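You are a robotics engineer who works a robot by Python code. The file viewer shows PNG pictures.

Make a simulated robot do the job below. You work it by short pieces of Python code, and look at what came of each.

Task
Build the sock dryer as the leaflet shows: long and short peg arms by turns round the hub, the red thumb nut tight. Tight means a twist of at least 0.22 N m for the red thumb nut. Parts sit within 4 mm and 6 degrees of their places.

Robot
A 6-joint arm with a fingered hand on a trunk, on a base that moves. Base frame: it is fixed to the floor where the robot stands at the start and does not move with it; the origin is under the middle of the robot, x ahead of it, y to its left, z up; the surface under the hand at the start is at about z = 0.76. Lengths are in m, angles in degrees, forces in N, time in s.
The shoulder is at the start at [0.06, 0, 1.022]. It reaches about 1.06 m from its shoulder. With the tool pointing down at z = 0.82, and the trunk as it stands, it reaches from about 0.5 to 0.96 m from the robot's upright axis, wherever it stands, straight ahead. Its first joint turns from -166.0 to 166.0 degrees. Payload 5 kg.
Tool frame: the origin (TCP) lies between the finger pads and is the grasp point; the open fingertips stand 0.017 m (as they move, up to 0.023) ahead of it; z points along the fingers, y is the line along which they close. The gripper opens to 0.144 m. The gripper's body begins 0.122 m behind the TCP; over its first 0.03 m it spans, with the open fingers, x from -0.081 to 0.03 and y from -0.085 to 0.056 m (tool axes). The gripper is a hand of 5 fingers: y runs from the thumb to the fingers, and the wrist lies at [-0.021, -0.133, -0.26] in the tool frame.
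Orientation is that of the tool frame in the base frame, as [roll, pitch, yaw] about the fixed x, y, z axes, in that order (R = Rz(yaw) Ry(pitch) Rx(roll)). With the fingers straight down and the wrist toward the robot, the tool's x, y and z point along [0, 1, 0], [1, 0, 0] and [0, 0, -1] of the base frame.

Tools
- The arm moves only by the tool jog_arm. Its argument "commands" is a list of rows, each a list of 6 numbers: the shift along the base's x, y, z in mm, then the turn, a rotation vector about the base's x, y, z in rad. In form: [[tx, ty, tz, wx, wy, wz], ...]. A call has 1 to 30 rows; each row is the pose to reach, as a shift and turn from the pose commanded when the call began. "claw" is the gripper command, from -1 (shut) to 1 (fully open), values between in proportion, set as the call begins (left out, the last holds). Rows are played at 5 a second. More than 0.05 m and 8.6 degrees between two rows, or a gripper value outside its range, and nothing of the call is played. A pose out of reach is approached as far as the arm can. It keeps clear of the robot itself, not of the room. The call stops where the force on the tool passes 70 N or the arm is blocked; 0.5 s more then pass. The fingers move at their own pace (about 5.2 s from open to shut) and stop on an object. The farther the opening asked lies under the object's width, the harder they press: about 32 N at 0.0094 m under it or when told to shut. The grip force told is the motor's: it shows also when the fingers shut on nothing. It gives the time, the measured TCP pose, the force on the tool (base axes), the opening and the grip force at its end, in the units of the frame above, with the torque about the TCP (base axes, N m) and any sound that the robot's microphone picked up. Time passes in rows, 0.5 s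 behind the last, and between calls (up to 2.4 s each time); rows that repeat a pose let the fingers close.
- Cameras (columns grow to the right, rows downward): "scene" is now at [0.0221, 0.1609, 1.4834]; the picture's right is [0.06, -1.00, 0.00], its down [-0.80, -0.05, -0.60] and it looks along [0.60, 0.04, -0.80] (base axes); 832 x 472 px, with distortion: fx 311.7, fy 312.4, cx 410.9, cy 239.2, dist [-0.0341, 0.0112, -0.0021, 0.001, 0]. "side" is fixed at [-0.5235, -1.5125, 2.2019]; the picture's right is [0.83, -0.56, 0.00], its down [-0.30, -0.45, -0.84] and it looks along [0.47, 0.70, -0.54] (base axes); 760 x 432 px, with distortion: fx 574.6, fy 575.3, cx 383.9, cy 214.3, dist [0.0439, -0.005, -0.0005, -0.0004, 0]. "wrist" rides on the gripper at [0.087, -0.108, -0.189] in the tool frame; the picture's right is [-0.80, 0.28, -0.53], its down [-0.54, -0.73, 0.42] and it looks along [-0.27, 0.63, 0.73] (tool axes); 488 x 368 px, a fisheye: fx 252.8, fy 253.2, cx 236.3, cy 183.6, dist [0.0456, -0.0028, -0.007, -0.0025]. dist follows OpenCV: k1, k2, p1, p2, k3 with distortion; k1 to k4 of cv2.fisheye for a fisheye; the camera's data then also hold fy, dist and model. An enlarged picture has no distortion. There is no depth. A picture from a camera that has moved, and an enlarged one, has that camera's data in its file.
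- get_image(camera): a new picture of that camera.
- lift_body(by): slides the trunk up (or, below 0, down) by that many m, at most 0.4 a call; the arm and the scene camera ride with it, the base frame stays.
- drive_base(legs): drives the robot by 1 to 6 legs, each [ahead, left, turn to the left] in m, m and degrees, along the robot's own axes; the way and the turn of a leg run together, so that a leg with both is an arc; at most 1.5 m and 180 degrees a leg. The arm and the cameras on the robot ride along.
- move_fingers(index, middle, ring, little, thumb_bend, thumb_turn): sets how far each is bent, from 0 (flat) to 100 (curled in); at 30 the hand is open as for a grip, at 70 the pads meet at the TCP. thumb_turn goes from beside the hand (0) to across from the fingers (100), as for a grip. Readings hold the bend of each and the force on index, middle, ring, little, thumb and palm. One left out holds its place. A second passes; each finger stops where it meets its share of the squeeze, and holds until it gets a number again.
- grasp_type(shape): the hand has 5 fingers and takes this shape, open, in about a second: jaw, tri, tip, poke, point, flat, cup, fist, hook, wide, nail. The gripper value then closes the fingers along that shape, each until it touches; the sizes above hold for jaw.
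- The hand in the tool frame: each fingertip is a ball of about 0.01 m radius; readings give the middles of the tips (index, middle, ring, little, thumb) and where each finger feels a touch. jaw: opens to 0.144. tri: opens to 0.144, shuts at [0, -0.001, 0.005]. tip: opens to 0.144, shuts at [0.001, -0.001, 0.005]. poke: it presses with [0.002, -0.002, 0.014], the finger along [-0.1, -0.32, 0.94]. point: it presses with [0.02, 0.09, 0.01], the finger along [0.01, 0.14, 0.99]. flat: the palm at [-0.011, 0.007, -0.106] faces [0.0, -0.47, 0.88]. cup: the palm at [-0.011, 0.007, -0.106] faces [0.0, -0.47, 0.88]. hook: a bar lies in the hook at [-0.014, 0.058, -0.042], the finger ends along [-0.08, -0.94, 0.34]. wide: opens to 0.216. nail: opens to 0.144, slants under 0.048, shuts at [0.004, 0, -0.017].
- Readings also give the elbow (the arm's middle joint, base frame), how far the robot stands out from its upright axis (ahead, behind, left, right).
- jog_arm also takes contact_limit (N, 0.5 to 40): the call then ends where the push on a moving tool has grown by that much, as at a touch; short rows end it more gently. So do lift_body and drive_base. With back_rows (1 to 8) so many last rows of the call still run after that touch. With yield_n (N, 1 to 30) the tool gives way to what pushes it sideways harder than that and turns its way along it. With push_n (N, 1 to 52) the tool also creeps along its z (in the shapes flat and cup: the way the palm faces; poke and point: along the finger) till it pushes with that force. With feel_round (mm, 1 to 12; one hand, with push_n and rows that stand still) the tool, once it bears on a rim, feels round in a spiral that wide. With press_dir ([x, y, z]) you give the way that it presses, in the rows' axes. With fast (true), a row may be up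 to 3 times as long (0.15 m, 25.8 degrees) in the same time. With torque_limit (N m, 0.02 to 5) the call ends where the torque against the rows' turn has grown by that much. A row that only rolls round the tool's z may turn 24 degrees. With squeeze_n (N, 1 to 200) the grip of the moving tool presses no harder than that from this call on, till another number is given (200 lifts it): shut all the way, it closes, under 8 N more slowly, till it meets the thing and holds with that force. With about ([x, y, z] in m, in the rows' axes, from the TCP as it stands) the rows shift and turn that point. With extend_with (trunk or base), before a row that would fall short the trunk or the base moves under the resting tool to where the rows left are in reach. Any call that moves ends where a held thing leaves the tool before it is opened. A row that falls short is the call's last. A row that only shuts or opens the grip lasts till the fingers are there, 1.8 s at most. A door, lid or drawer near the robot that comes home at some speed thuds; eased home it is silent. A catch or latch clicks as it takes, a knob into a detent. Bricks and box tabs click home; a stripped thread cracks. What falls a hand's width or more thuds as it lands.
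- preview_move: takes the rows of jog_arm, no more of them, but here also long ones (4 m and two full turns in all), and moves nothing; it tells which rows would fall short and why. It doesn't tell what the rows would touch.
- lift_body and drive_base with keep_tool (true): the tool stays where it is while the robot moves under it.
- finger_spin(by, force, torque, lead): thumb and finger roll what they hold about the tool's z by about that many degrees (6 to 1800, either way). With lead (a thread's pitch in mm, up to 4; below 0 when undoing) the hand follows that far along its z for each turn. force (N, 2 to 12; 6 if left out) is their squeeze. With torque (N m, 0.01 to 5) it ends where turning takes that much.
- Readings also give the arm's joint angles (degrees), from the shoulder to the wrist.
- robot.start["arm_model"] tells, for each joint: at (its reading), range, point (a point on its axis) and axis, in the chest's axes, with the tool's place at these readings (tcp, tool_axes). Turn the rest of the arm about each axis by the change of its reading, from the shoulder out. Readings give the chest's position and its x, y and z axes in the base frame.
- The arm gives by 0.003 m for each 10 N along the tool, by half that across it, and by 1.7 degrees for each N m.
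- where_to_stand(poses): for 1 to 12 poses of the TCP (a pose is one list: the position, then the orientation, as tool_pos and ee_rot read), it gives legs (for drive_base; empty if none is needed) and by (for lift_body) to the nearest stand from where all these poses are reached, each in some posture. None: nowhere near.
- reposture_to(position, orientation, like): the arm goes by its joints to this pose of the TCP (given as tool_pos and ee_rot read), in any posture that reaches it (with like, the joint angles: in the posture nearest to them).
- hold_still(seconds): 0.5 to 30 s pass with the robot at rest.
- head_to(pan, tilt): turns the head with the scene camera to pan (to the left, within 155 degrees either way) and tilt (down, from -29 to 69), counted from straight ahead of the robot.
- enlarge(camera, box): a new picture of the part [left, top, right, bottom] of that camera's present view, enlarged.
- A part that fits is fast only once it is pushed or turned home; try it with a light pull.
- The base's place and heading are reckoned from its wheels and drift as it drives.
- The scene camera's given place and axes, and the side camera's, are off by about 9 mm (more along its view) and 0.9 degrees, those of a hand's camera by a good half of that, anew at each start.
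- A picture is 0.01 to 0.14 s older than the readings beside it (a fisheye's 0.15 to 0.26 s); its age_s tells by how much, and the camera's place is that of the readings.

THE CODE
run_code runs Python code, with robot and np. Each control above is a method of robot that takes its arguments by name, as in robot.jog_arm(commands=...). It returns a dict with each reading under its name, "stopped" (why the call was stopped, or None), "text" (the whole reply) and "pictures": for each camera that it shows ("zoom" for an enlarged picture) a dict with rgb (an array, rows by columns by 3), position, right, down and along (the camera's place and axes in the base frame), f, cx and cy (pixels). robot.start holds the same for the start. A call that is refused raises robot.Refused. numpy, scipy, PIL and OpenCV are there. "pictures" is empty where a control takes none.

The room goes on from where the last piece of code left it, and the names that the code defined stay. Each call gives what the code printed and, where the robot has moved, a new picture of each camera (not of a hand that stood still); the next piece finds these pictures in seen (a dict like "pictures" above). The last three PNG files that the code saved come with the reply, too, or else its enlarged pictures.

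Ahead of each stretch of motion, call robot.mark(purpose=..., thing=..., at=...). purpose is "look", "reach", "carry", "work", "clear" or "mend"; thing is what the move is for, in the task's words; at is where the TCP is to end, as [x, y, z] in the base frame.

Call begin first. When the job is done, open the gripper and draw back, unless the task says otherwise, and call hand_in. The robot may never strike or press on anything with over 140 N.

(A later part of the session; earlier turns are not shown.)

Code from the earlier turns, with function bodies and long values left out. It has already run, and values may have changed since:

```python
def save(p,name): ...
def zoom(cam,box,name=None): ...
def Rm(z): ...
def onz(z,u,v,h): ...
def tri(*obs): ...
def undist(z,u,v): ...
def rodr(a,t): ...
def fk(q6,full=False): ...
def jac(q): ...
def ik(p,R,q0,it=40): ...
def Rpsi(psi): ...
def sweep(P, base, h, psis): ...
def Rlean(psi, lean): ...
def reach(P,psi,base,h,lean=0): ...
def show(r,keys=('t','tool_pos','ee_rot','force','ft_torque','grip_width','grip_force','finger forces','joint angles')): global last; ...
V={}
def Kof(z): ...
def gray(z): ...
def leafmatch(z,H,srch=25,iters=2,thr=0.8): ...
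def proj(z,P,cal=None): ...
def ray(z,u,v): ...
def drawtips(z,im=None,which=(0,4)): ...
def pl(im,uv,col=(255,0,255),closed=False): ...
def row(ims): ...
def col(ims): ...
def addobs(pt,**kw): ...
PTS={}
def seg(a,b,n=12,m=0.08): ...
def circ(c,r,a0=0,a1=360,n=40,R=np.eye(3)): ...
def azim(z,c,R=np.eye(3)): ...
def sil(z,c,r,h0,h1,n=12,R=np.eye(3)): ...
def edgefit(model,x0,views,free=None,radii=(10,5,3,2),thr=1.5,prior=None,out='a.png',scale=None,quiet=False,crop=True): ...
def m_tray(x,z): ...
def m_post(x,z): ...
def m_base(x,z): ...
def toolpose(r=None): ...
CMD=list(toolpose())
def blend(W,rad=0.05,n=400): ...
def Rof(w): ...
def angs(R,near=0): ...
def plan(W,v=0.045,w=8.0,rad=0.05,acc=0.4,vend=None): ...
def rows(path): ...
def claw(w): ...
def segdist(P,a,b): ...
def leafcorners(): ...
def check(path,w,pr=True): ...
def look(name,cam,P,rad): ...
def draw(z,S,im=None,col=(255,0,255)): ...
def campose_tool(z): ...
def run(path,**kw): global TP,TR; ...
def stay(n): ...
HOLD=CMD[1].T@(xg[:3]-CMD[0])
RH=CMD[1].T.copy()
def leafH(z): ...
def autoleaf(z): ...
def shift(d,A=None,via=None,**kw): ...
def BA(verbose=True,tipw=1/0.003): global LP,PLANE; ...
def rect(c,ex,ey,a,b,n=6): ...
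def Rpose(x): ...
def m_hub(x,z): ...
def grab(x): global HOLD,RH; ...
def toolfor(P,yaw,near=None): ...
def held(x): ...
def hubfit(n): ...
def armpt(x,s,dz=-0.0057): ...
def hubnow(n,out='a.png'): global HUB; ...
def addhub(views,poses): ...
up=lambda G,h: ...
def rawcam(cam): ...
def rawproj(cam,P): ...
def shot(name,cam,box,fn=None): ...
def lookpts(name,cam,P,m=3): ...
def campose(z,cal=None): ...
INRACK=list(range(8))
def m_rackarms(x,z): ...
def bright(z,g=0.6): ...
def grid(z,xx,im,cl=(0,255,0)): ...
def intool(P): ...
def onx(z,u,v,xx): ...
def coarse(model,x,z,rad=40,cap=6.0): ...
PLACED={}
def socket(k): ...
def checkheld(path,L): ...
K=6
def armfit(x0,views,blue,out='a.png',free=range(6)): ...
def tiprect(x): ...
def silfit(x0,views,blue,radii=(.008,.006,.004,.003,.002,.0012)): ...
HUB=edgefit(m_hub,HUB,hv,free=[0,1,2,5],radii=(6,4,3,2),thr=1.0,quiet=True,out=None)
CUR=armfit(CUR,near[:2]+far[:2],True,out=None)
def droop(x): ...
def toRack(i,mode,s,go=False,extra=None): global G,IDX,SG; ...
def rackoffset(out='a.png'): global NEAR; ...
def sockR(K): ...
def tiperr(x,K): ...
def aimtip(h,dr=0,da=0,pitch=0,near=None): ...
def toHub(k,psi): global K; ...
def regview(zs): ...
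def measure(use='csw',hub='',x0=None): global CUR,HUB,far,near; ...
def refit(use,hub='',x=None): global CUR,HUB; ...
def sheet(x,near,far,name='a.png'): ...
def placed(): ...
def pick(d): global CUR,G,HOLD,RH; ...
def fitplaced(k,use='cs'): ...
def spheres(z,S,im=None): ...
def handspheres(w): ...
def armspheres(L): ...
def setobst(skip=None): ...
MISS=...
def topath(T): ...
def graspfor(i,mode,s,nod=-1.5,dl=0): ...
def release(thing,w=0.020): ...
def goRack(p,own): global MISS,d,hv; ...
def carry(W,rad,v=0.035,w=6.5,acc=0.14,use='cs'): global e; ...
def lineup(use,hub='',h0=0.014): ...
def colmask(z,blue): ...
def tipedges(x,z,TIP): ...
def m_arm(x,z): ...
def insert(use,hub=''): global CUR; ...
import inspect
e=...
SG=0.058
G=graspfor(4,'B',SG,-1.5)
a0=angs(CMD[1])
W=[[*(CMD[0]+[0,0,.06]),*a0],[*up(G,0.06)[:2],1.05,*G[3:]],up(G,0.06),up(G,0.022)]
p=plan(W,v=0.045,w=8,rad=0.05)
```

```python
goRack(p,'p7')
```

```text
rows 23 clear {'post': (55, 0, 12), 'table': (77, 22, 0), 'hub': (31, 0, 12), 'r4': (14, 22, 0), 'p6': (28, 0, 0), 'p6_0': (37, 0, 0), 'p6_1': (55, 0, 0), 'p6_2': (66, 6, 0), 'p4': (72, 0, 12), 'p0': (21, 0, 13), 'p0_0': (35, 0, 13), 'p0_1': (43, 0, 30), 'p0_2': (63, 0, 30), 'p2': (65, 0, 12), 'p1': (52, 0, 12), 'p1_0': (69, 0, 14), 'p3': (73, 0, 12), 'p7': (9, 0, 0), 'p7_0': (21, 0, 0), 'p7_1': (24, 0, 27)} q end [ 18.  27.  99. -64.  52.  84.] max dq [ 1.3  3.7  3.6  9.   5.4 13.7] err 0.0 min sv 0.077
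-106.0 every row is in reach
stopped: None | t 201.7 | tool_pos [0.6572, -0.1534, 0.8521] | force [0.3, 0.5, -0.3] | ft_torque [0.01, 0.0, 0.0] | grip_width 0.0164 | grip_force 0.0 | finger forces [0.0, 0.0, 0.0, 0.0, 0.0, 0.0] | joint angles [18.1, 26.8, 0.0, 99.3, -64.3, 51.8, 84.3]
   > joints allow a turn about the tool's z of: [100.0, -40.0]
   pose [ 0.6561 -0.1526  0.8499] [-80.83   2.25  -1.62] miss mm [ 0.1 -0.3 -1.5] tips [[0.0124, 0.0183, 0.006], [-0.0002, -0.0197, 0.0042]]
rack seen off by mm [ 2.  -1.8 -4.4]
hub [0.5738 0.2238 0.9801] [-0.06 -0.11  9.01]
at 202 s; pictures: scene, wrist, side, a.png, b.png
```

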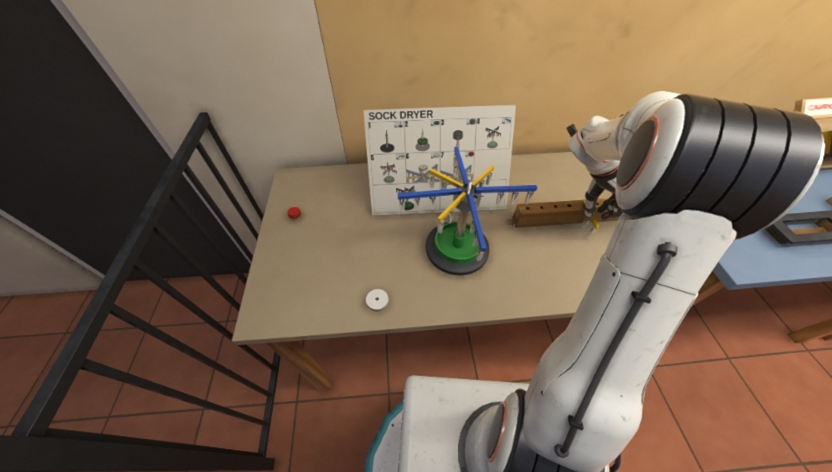

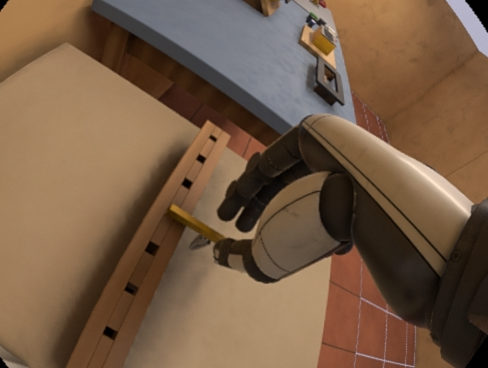

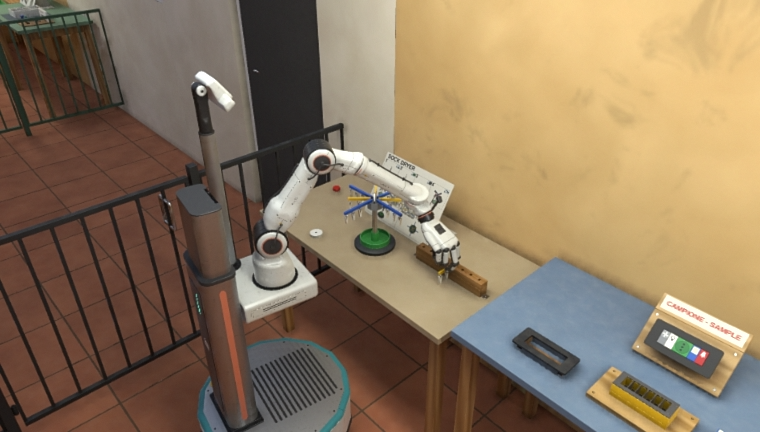

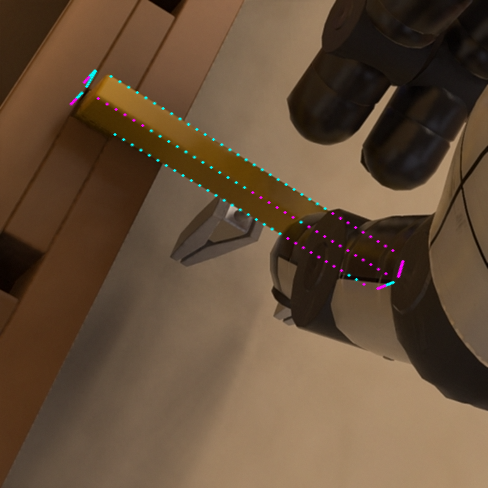

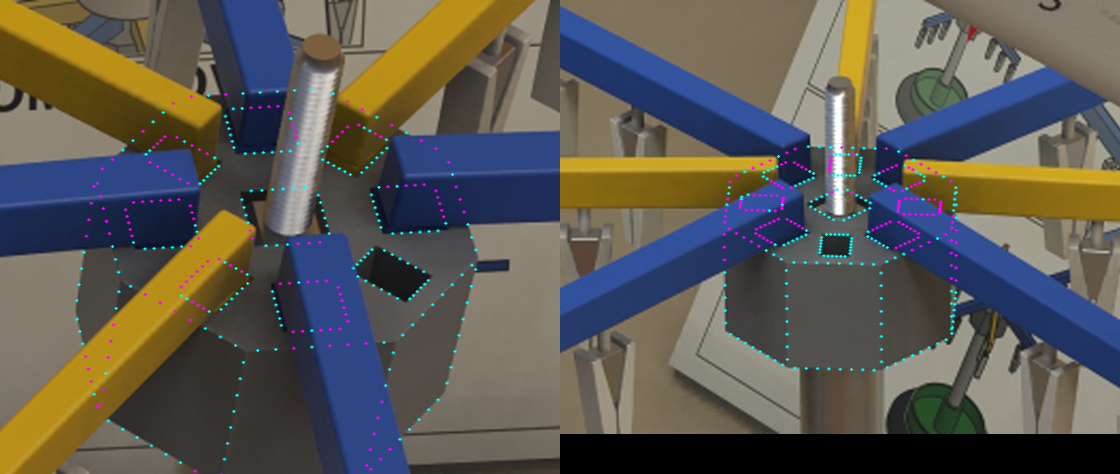

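```python
CMD[0]-=MISS*[.4,.3,.4]
ok=pick(np.array([0.0005,0.0005,-0.0005]));print(ok)
T,a0,out=toHub(5,-36);T=aimtip(0.017,near=-36);print(T,a0,out)
W=[[*(CMD[0]+[0,0,.07]),*a0],[0.56,-0.02,1.085,(a0[0]+2*T[3])/3,*T[4:]],up(T,.035)+.012*out,T]
p=plan(W,v=0.035,w=6.5,rad=0.04,acc=0.14);b,Q=check(p,0.008);bh=checkheld(p,CUR[6])
```

```text
stopped: None | t 203.1 | tool_pos [0.6553, -0.153, 0.8323] | force [0.9, 0.0, 0.1] | ft_torque [-0.01, 0.02, -0.01] | grip_width 0.0164 | grip_force 0.2 | finger forces [0.1, 0.1, 0.1, 0.0, 0.0, 0.0] | joint angles [18.0, 28.4, 0.0, 100.2, -65.8, 50.2, 87.6]
   > joints allow a turn about the tool's z of: [110.0, -40.0]
   pose [ 0.6553 -0.1518  0.831 ] [-80.75   2.12  -1.6 ] miss mm [-0.9  0.1  1.7] tips [[0.0124, 0.0183, 0.006], [-0.0002, -0.0197, 0.0042]]
stopped: None | t 204.6 | tool_pos [0.6555, -0.1532, 0.8321] | force [0.3, 0.3, 0.7] | ft_torque [0.04, 0.02, 0.0] | grip_width 0.0033 | grip_force 15.6 | finger forces [6.8, 7.6, 0.1, 0.0, 14.5, 0.1] | joint angles [18.0, 28.5, 0.0, 100.1, -65.8, 50.2, 87.6]
   > mean force: [0.04, -0.01, 0.3]
   > touch: [[0.0118, 0.0026, 0.0043], [-0.0119, 0.0037, 0.0055], -, -, [-0.0002, -0.0042, 0.0037]]
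   > joints allow a turn about the tool's z of: [110.0, -40.0]
   pose [ 0.6555 -0.152   0.8307] [-80.74   2.08  -1.61] miss mm [ 0.2 -0.1 -0.3] tips [[0.0125, 0.0106, 0.0048], [-0.0006, -0.0117, 0.0043]]
[[0.0125, 0.0106, 0.0048], [-0.013, 0.0099, 0.0053], [-0.0006, -0.0117, 0.0043]]
bar in tool [0.0004 0.0001 0.0061]
True
[  0.5273   0.16     1.0335 -36.1969  -0.1595  -1.9222] [-80.7439   2.082   -1.6062] [-0.5877 -0.8091  0.      0.      0.      0.    ]
rows 20 clear {'post': (57, 19, 12), 'table': (64, 0, 27), 'hub': (45, 19, 12), 'p6': (41, 19, 12), 'p6_0': (57, 19, 12), 'p6_1': (67, 19, 30), 'p4': (47, 19, 0), 'p4_0': (59, 19, 0), 'p4_1': (74, 19, 0), 'p0': (74, 19, 12), 'p2': (79, 19, 12), 'p3': (70, 19, 12), 'p7': (63, 19, 12)} q end [-14. -18. 125. -54.  61.  51.] max dq [4.4 5.2 2.9 2.3 1.8 6.3] err 0.1 min sv 0.091
held clear {'stud': (9, 19), 'hub': (15, 19), 'p6': (8, 19), 'p6_0': (47, 19), 'p4': (8, 19), 'p4_0': (47, 19), 'p0': (25, 19), 'p2': (26, 19), 'p1': (30, 19), 'p3': (19, 19), 'p7': (19, 19)}
at 205 s; pictures: scene, wrist, side
```

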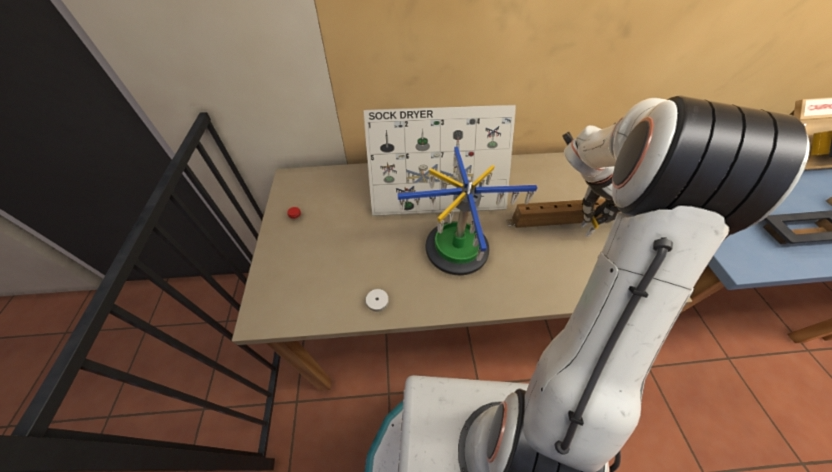

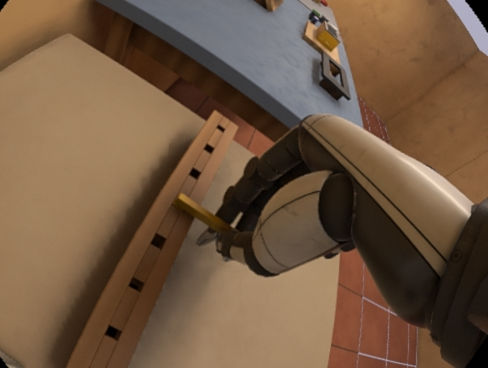

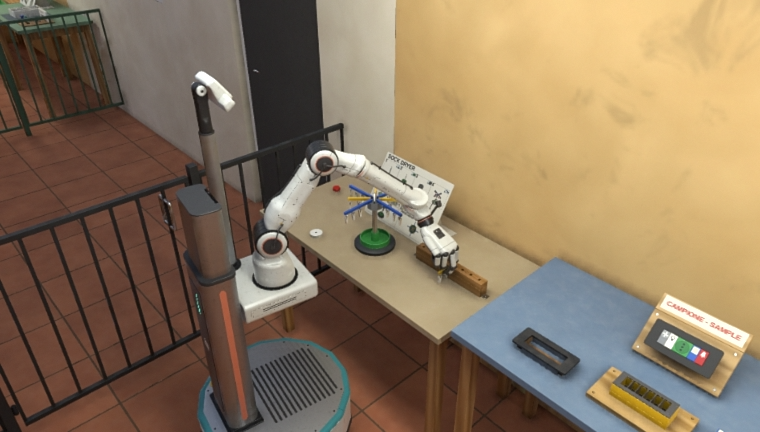

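```python
W=[[*(CMD[0]+[0,0,.07]),*a0],[0.53,0.04,1.07,(a0[0]+3*T[3])/4,*T[4:]],up(T,.033)+.012*out,T]
carry(W,0.03,use='cs')
```

```text
rows 20 clear {'post': (57, 19, 12), 'table': (64, 0, 27), 'hub': (45, 19, 12), 'p6': (41, 19, 12), 'p6_0': (57, 19, 12), 'p6_1': (67, 19, 30), 'p4': (47, 19, 0), 'p4_0': (59, 19, 0), 'p4_1': (74, 19, 0), 'p0': (74, 19, 12), 'p2': (79, 19, 12), 'p3': (70, 19, 12), 'p7': (63, 19, 12)} q end [-14. -18. 125. -54.  61.  51.] max dq [4.1 5.1 3.8 1.6 2.3 4.9] err 0.1 min sv 0.091
held clear {'stud': (9, 19), 'hub': (15, 19), 'p6': (8, 19), 'p6_0': (47, 19), 'p6_2': (38, 11), 'p4': (8, 19), 'p4_0': (47, 19), 'p0': (25, 19), 'p2': (26, 19), 'p1': (30, 19), 'p3': (19, 19), 'p7': (19, 19)}
every row is in reach
stopped: None | t 209.8 | tool_pos [0.5273, 0.1593, 1.0351] | force [0.3, 0.3, 0.4] | ft_torque [0.01, 0.0, 0.0] | grip_width 0.0019 | grip_force 16.1 | finger forces [7.3, 7.6, 0.0, 0.0, 15.0, 0.1] | joint angles [-13.0, -18.4, 0.0, 124.7, -53.2, 61.4, 50.0]
   > touch: [[0.0125, 0.0032, 0.0056], [-0.012, 0.0026, 0.0049], -, -, [0.0001, -0.0034, 0.0053]]
   > joints allow a turn about the tool's z of: [190.0, -30.0]
   pose [0.5287 0.1595 1.0336] [-36.17  -0.14  -1.64] miss mm [ 1.3 -0.5  0.1] tips [[0.0125, 0.0106, 0.0048], [-0.0006, -0.0117, 0.0043]]
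predicted tip (radial, across, up) mm [-0.42  1.17 17.14] roll,pitch,yaw [-0.28  0.02  0.02]
seen      tip (radial, across, up) mm [-0.33 -1.91 20.24] roll,pitch,yaw [-2.82  1.52 -0.  ]
at 210 s; pictures: scene, wrist, side, a.png
```

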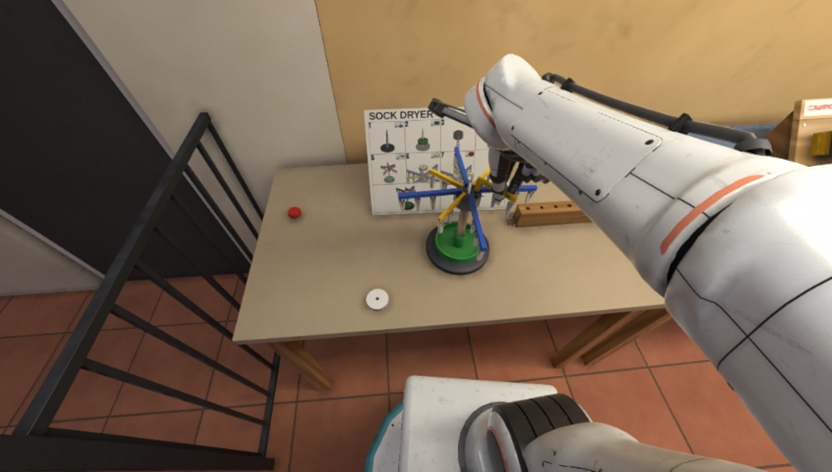

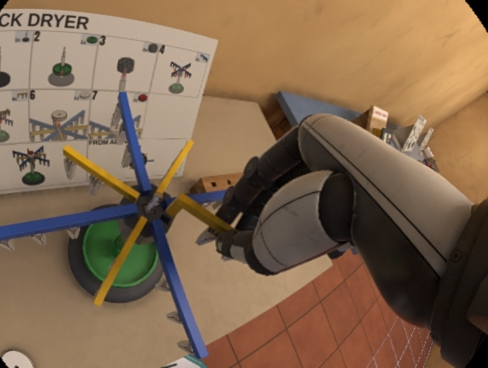

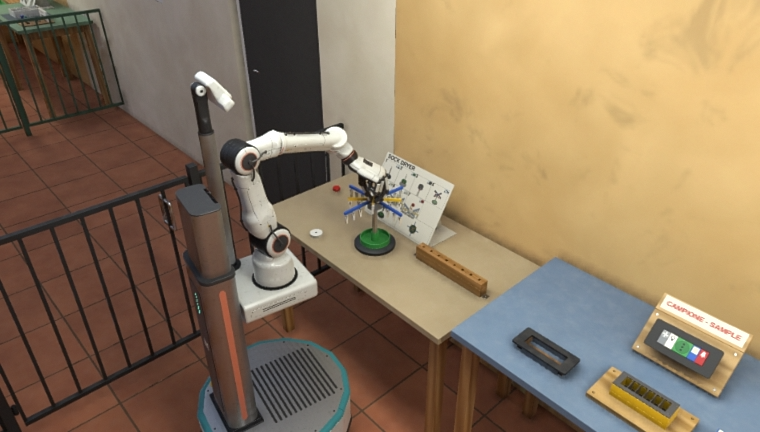

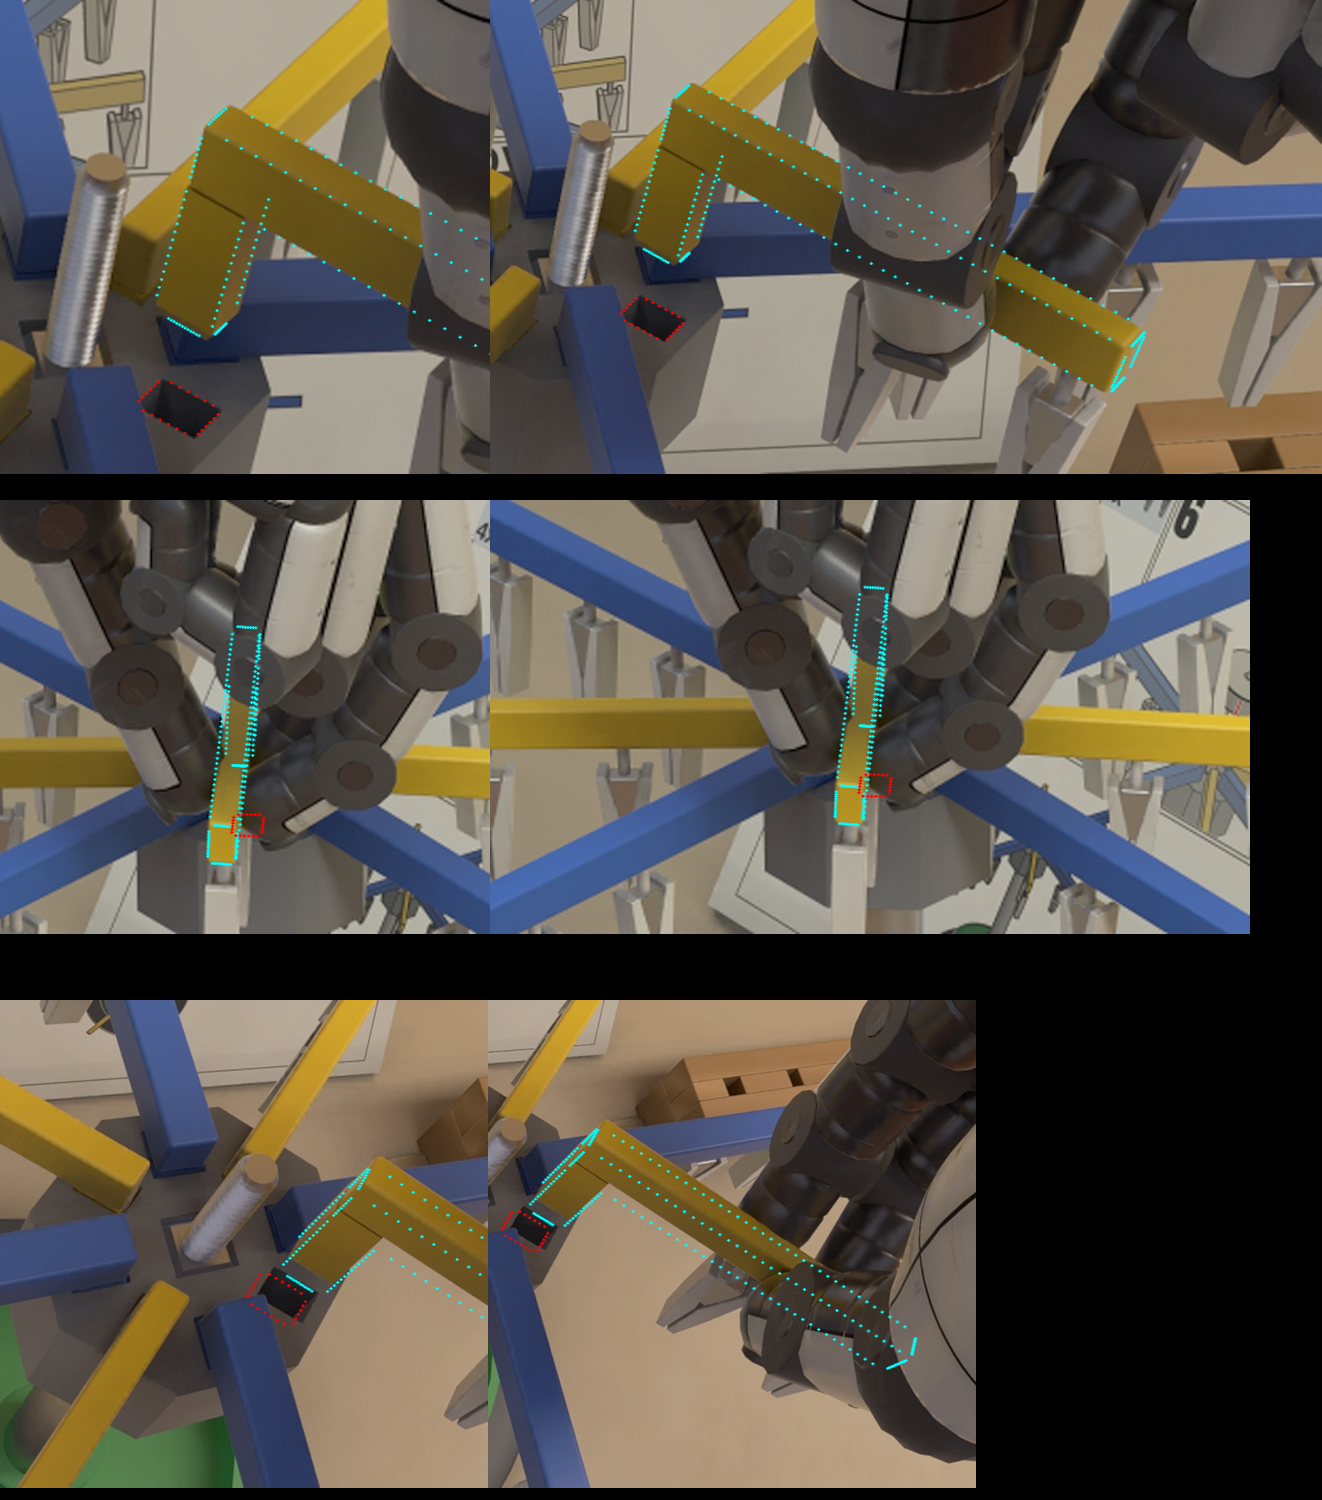

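```python
e=lineup('cs','',e[2]-.0005)
```

```text
stopped: None | t 211.4 | tool_pos [0.5285, 0.1609, 1.0199] | force [0.1, 0.2, 0.6] | ft_torque [0.01, 0.03, 0.01] | grip_width 0.0019 | grip_force 15.9 | finger forces [7.5, 7.5, 0.0, 0.0, 15.0, 0.1] | joint angles [-15.7, -17.8, 0.0, 127.6, -59.3, 60.3, 57.1]
   > touch: [[0.0126, 0.0031, 0.005], [-0.0122, 0.0027, 0.0046], -, -, [-0.0006, -0.0041, 0.0048]]
   > joints allow a turn about the tool's z of: [180.0, -30.0]
   pose [0.5273 0.161  1.0164] [-36.21  -1.74  -4.58] miss mm [-1.9  1.2 -1.1] tips [[0.0125, 0.0106, 0.0048], [-0.0006, -0.0117, 0.0043]]
predicted tip (radial, across, up) mm [ 0.16 -2.21  1.35] roll,pitch,yaw [ 0.11 -0.08  0.01]
seen      tip (radial, across, up) mm [-1.12  0.94  2.87] roll,pitch,yaw [2.13 0.94 0.16]
at 211 s; pictures: scene, wrist, side, a.png
```

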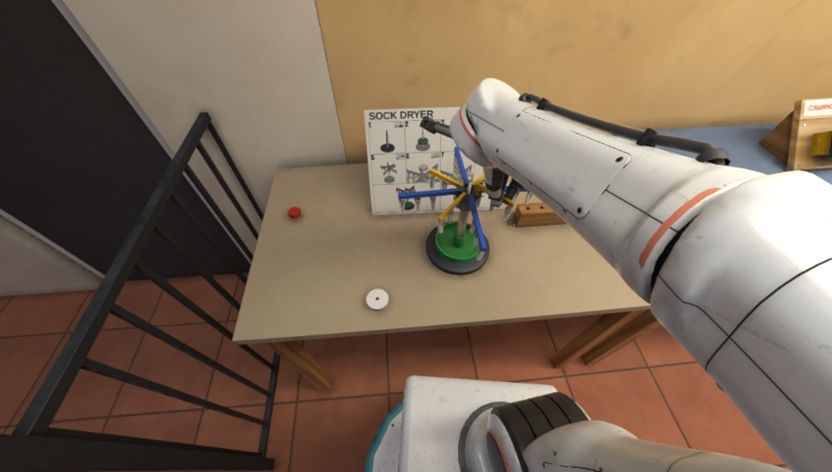

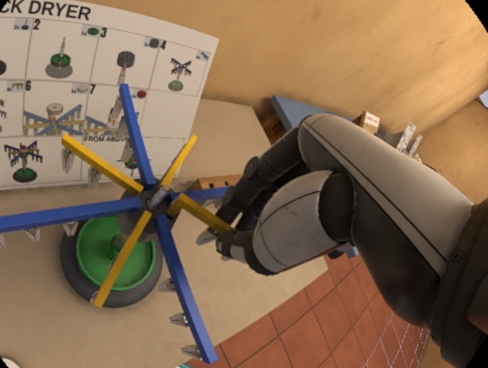

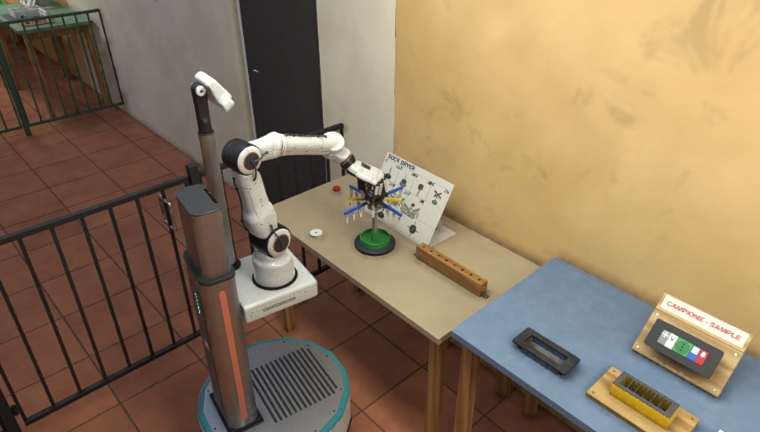

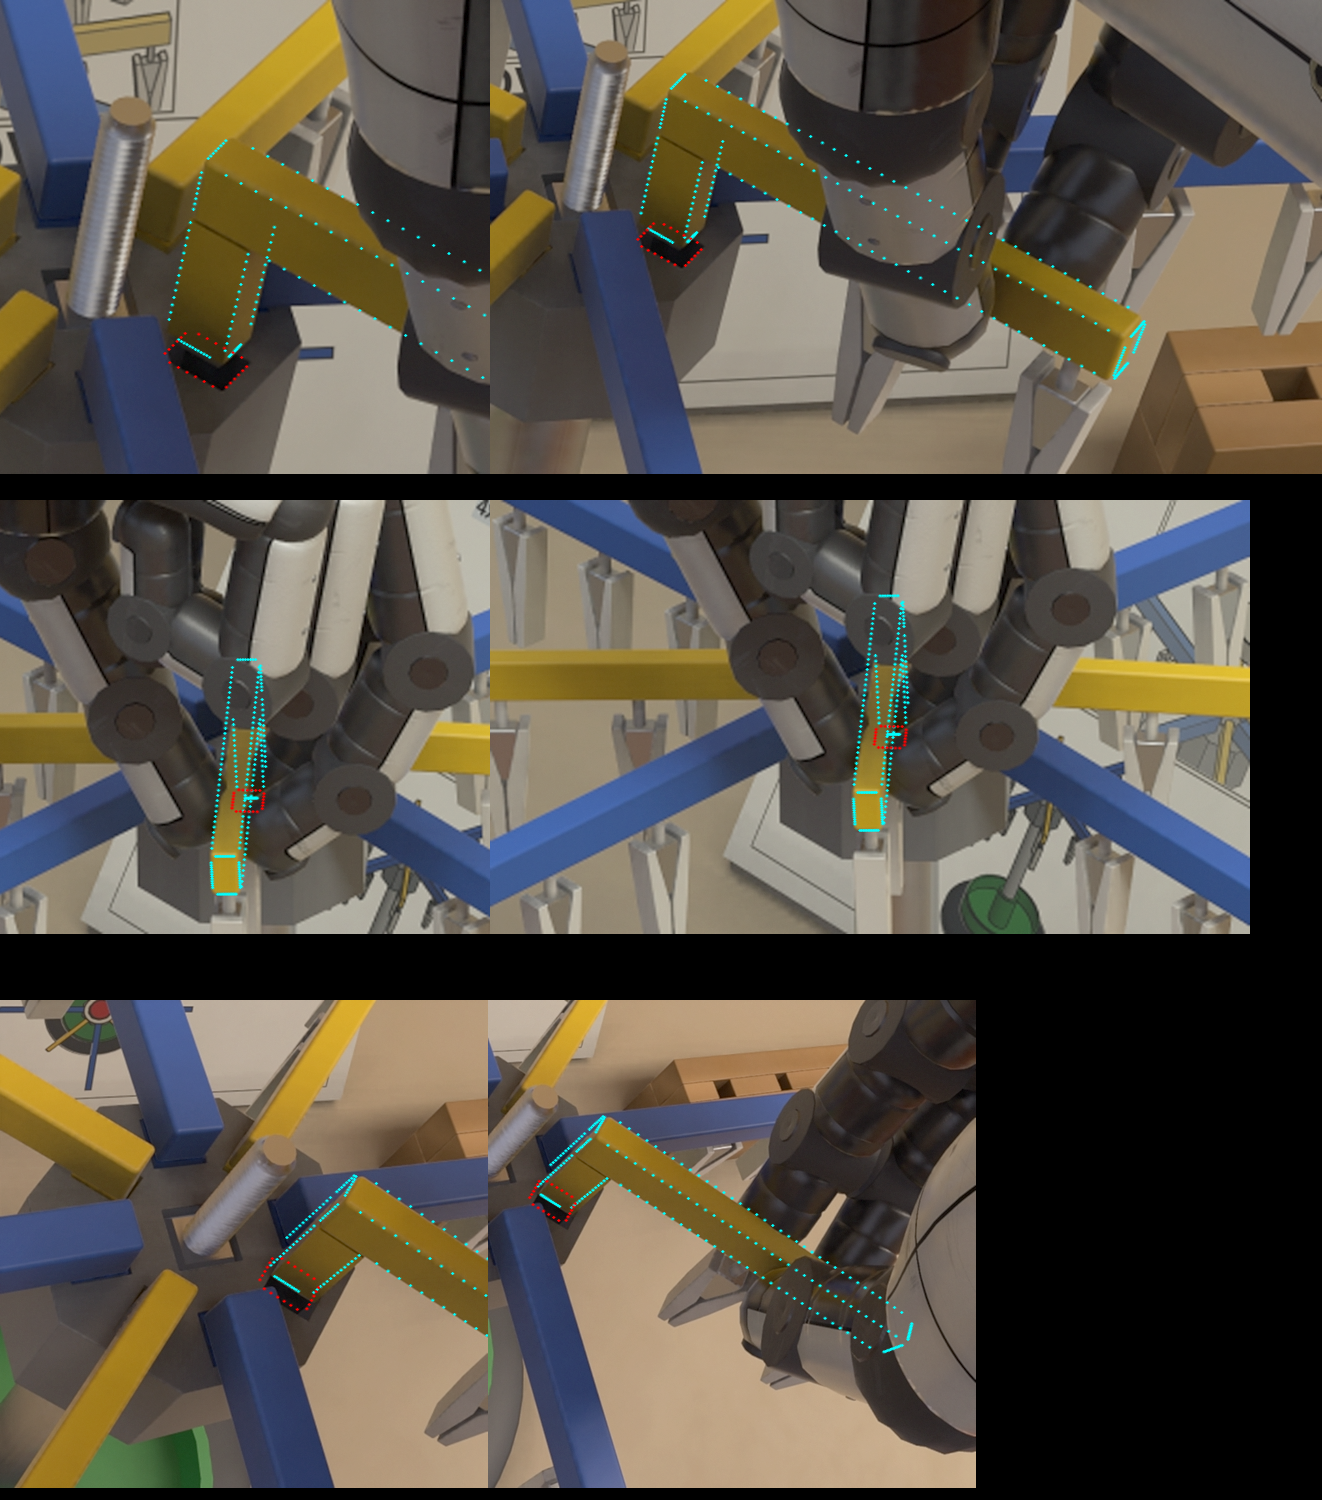

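```python
keep=(CUR.copy(),HOLD.copy(),RH.copy(),HUB.copy())
e=measure('csw')
```

```text
wrist offset [1.5 0.7 0.5]
predicted tip (radial, across, up) mm [-1.12  0.94  2.87] roll,pitch,yaw [2.13 0.94 0.16]
seen      tip (radial, across, up) mm [-1.3   1.99  1.76] roll,pitch,yaw [ 0.8   0.34 -1.03]
at 211 s; pictures: a.png
```

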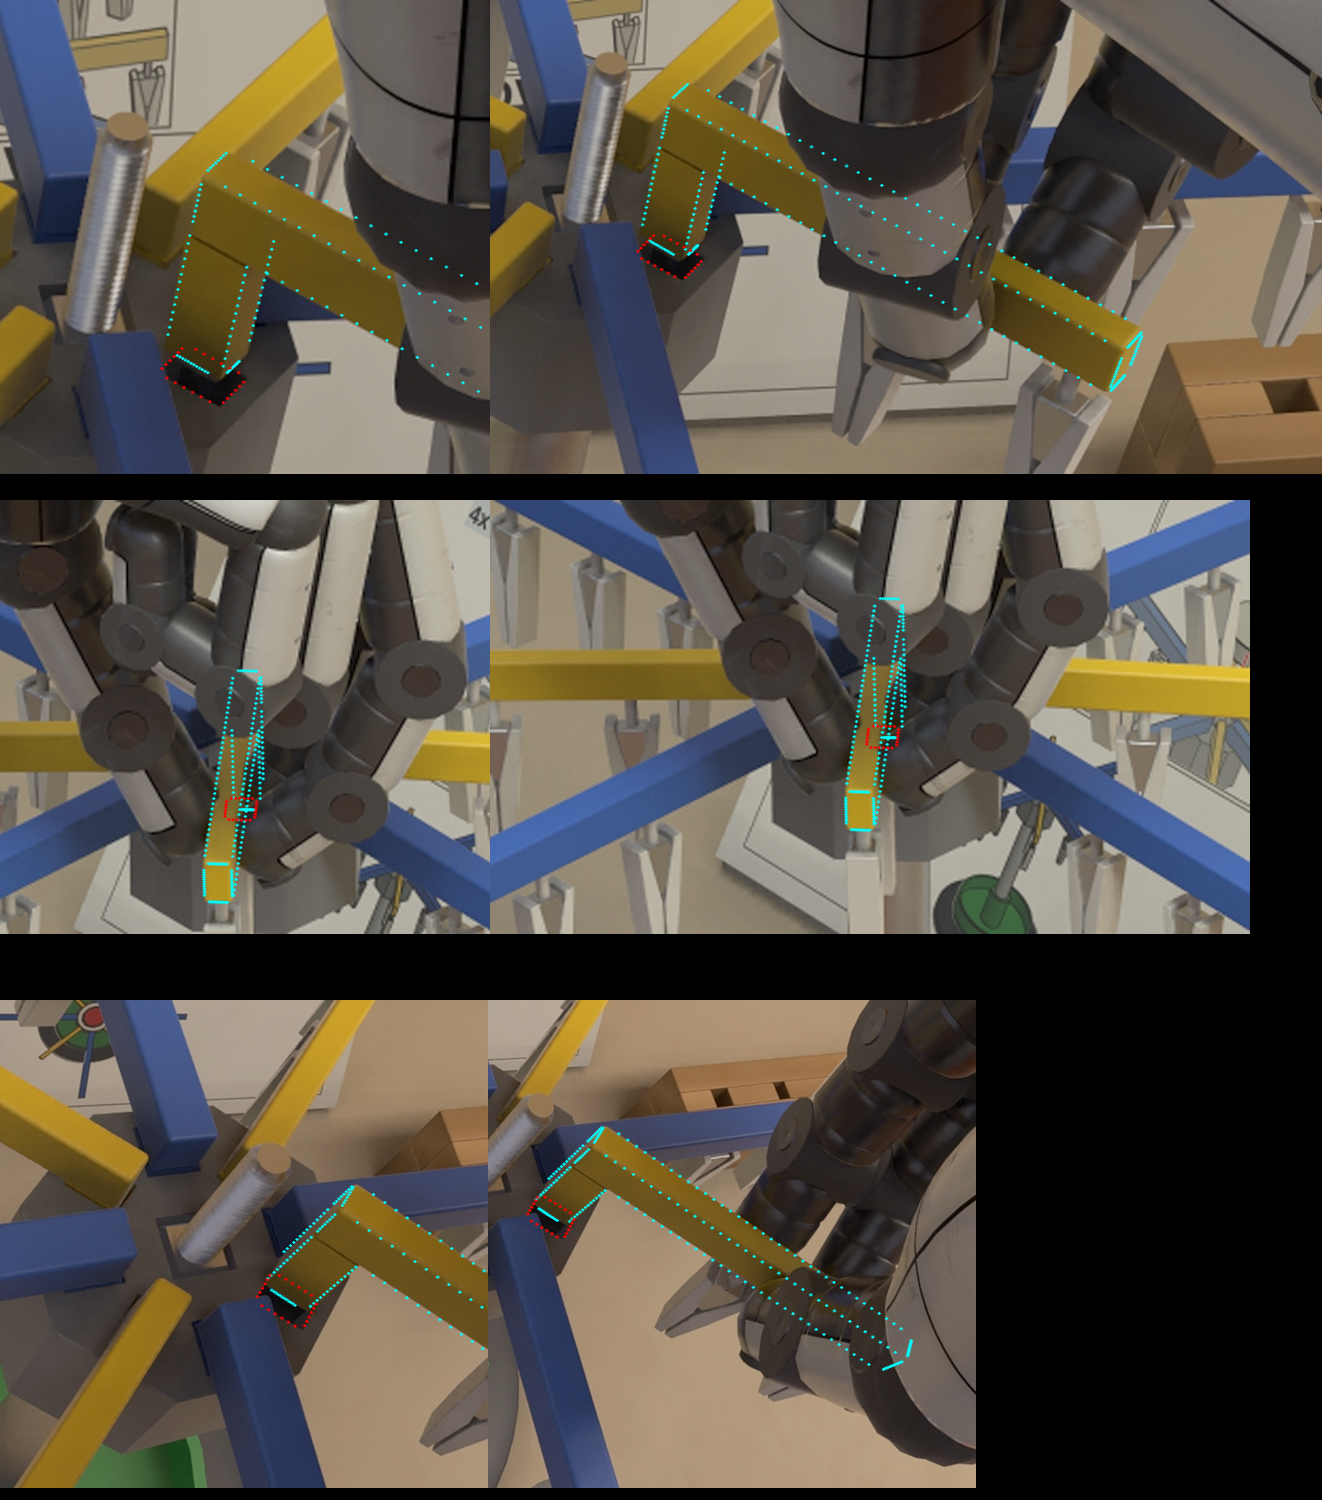

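```python
CUR=0.72*keep[0]+0.28*CUR;grab(CUR);tiperr(CUR,K)
robot.mark(purpose='carry',thing='short peg arm',at=aimtip(-0.0245)[:3].tolist())
e=insert('cs')
```

```text
tip (radial, across, up) mm [-1.17  1.24  2.56] roll,pitch,yaw [ 1.76  0.78 -0.17]
stopped: None | t 213.8 | tool_pos [0.5263, 0.1601, 0.993] | force [-0.2, -0.7, 1.0] | ft_torque [0.04, -0.05, 0.03] | grip_width 0.0019 | grip_force 15.4 | finger forces [8.0, 7.4, 0.1, 0.1, 15.2, 0.1] | joint angles [-14.9, -15.9, 0.0, 129.1, -58.5, 57.6, 58.4]
   > touch: [[0.0124, 0.0027, 0.0051], [-0.0126, 0.0032, 0.0056], -, -, [-0.0001, -0.0041, 0.0049]]
   > joints allow a turn about the tool's z of: [180.0, -30.0]
   pose [0.5283 0.1611 0.989 ] [-35.82  -2.42  -2.9 ] miss mm [ 1.4  0.7 -1.3] tips [[0.0125, 0.0106, 0.0048], [-0.0006, -0.0117, 0.0043]]
predicted tip (radial, across, up) mm [ -1.4    0.6  -25.66] roll,pitch,yaw [0.08 0.09 0.16]
seen      tip (radial, across, up) mm [  0.14  -3.53 -23.32] roll,pitch,yaw [-5.79  1.21 -0.12]
at 214 s; pictures: scene, wrist, side, a.png
```

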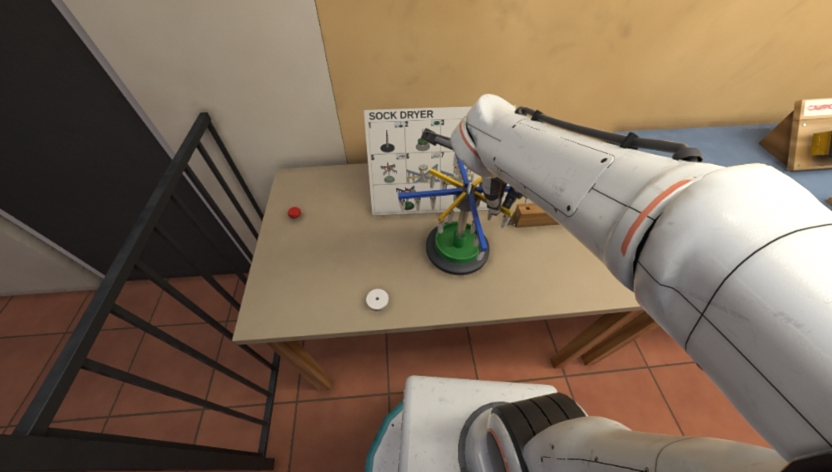

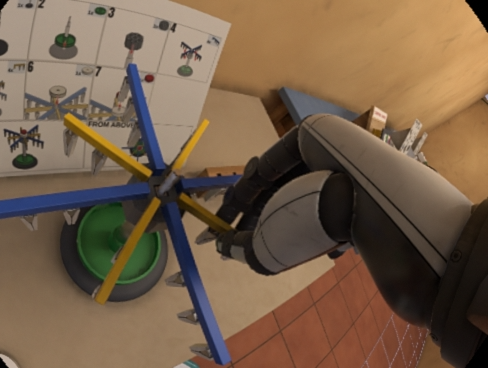

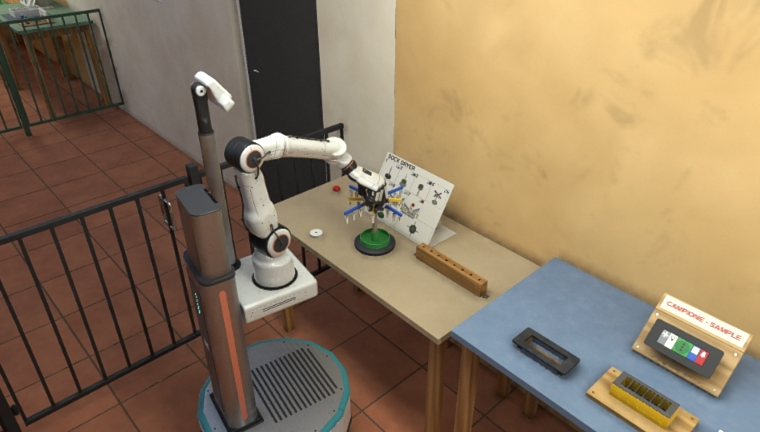

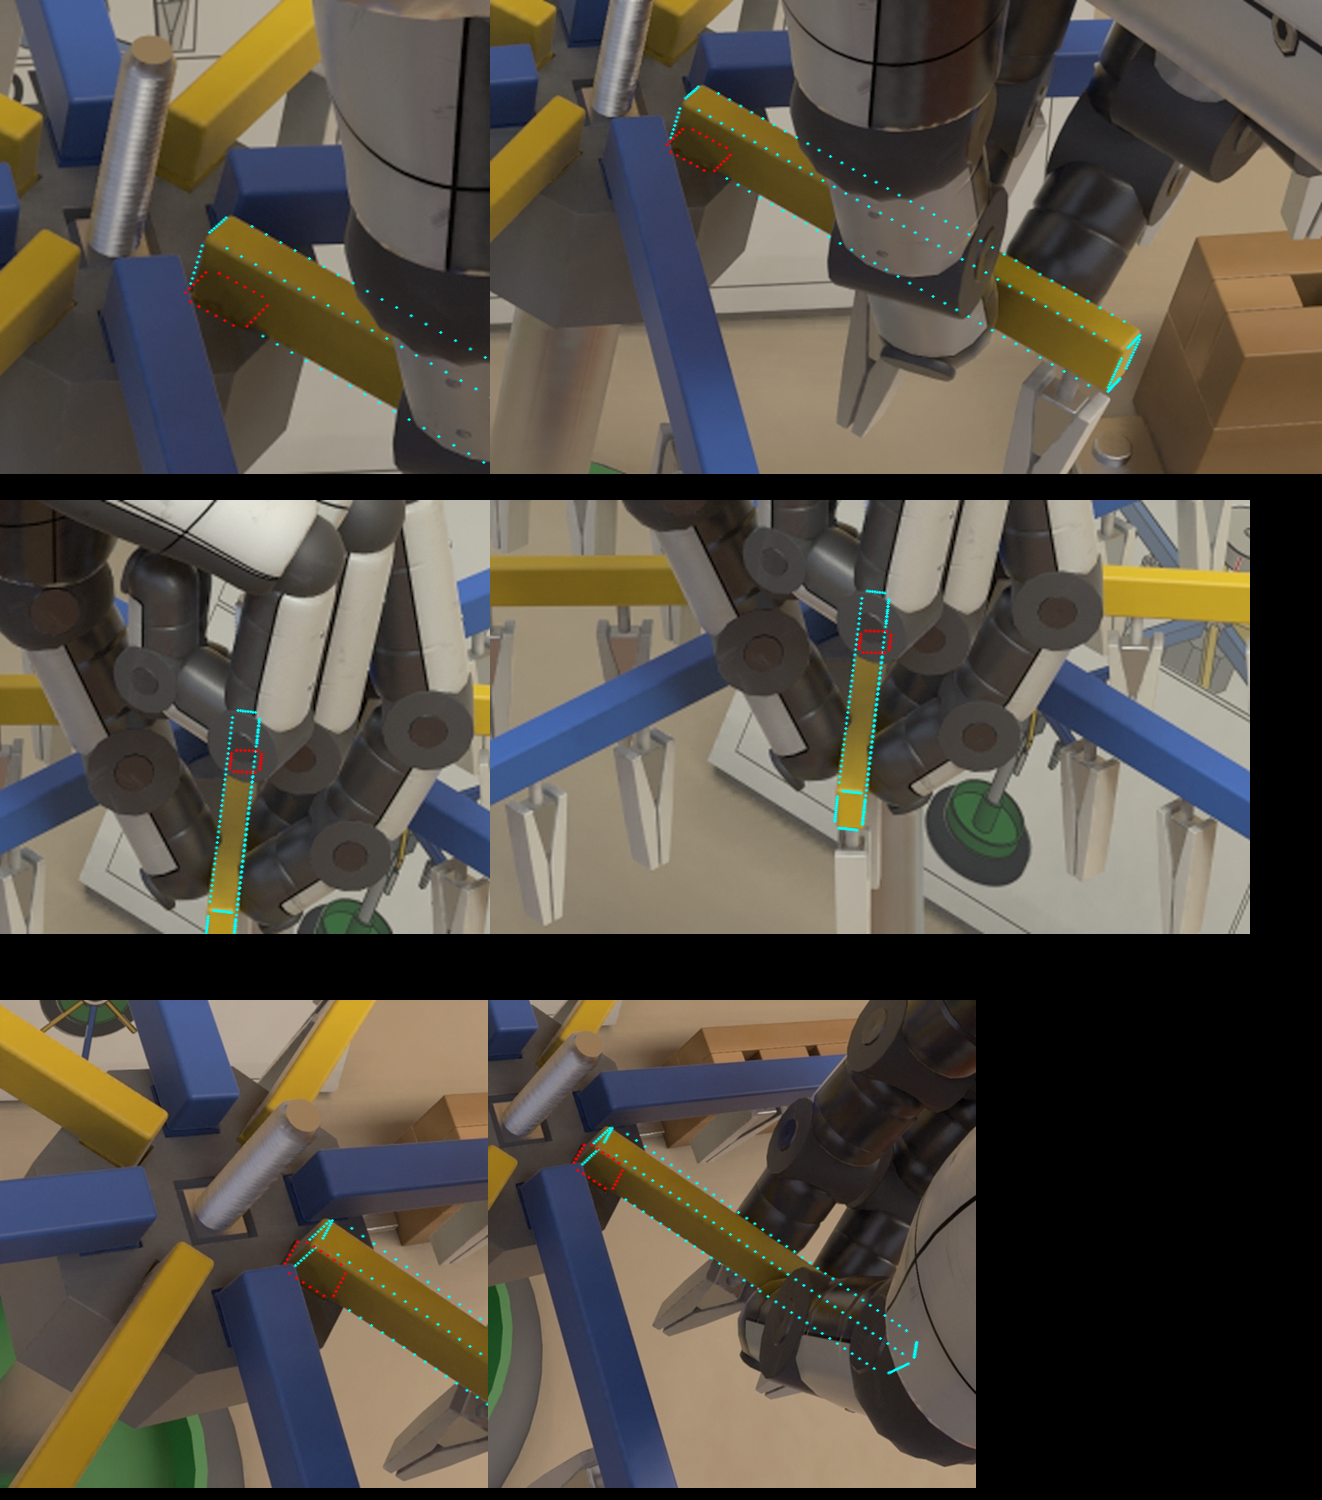

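```python
placed(); r=release('short peg arm',0.017);setobst()
zc=look('c_cap2','scene',PTS['cap']-[0,0,.005],0.036);zs=look('s_cap2','side',PTS['cap']-[0,0,.005],0.036)
zc2=look('c_nut2','scene',PTS['nut']-[0,0,.01],0.03);zs2=look('s_nut2','side',PTS['nut']-[0,0,.01],0.03)
save(col([row([zc['rgb'],zs['rgb']]),row([zc2['rgb'],zs2['rgb']])]),'a.png')
z1=shot('wl6','wrist',[10,60,100,150]);z2=shot('wl7','wrist',[80,60,170,150]);z3=shot('wcapx','wrist',[0,320,48,368])
save(row([z1['rgb'],z2['rgb'],z3['rgb']]),'b.png')
print([k for k in V if 'leaf' in k or 'cap' in k or 'nut' in k or k.startswith('l')])
```

```text
stopped: None | t 215.3 | tool_pos [0.5263, 0.1602, 0.9927] | force [-0.1, 0.0, -0.9] | ft_torque [-0.03, -0.03, -0.01] | grip_width 0.0188 | grip_force 0.1 | finger forces [0.0, 0.1, 0.0, 0.0, 0.0, 0.0] | joint angles [-14.9, -15.9, 0.0, 129.1, -58.5, 57.7, 58.4]
   > mean force: [0.15, 0.11, 0.52]
   > joints allow a turn about the tool's z of: [180.0, -30.0]
   pose [0.5283 0.1611 0.9887] [-35.83  -2.49  -2.88] miss mm [-0.  -0.  -0.2] tips [[0.0117, 0.0182, 0.0053], [-0.0005, -0.0202, 0.0044]]
['c1_leaf', 'w1_leaf', 's1_leaf', 'c1_cap', 's1_cap', 'c1_nut', 's1_nut', 'c1_leaf0', 'c1_leaf1', 'c1_leaf2', 'c1_leaf3', 's2_leaf', 'w6_leaf', 'w6_cap', 'w6_nut', 'w7_leaf', 'w8_leaf', 'w8_cap', 'w8_nut', 'w10_nut', 'w13_leaf', 'w15_leaf', 'w16_leaf', 'w21_leaf', 'wcap_a', 'c_cap2', 's_cap2', 'c_nut2', 's_nut2', 'wcapx']
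at 215 s; pictures: scene, wrist, side, a.png, b.png
```

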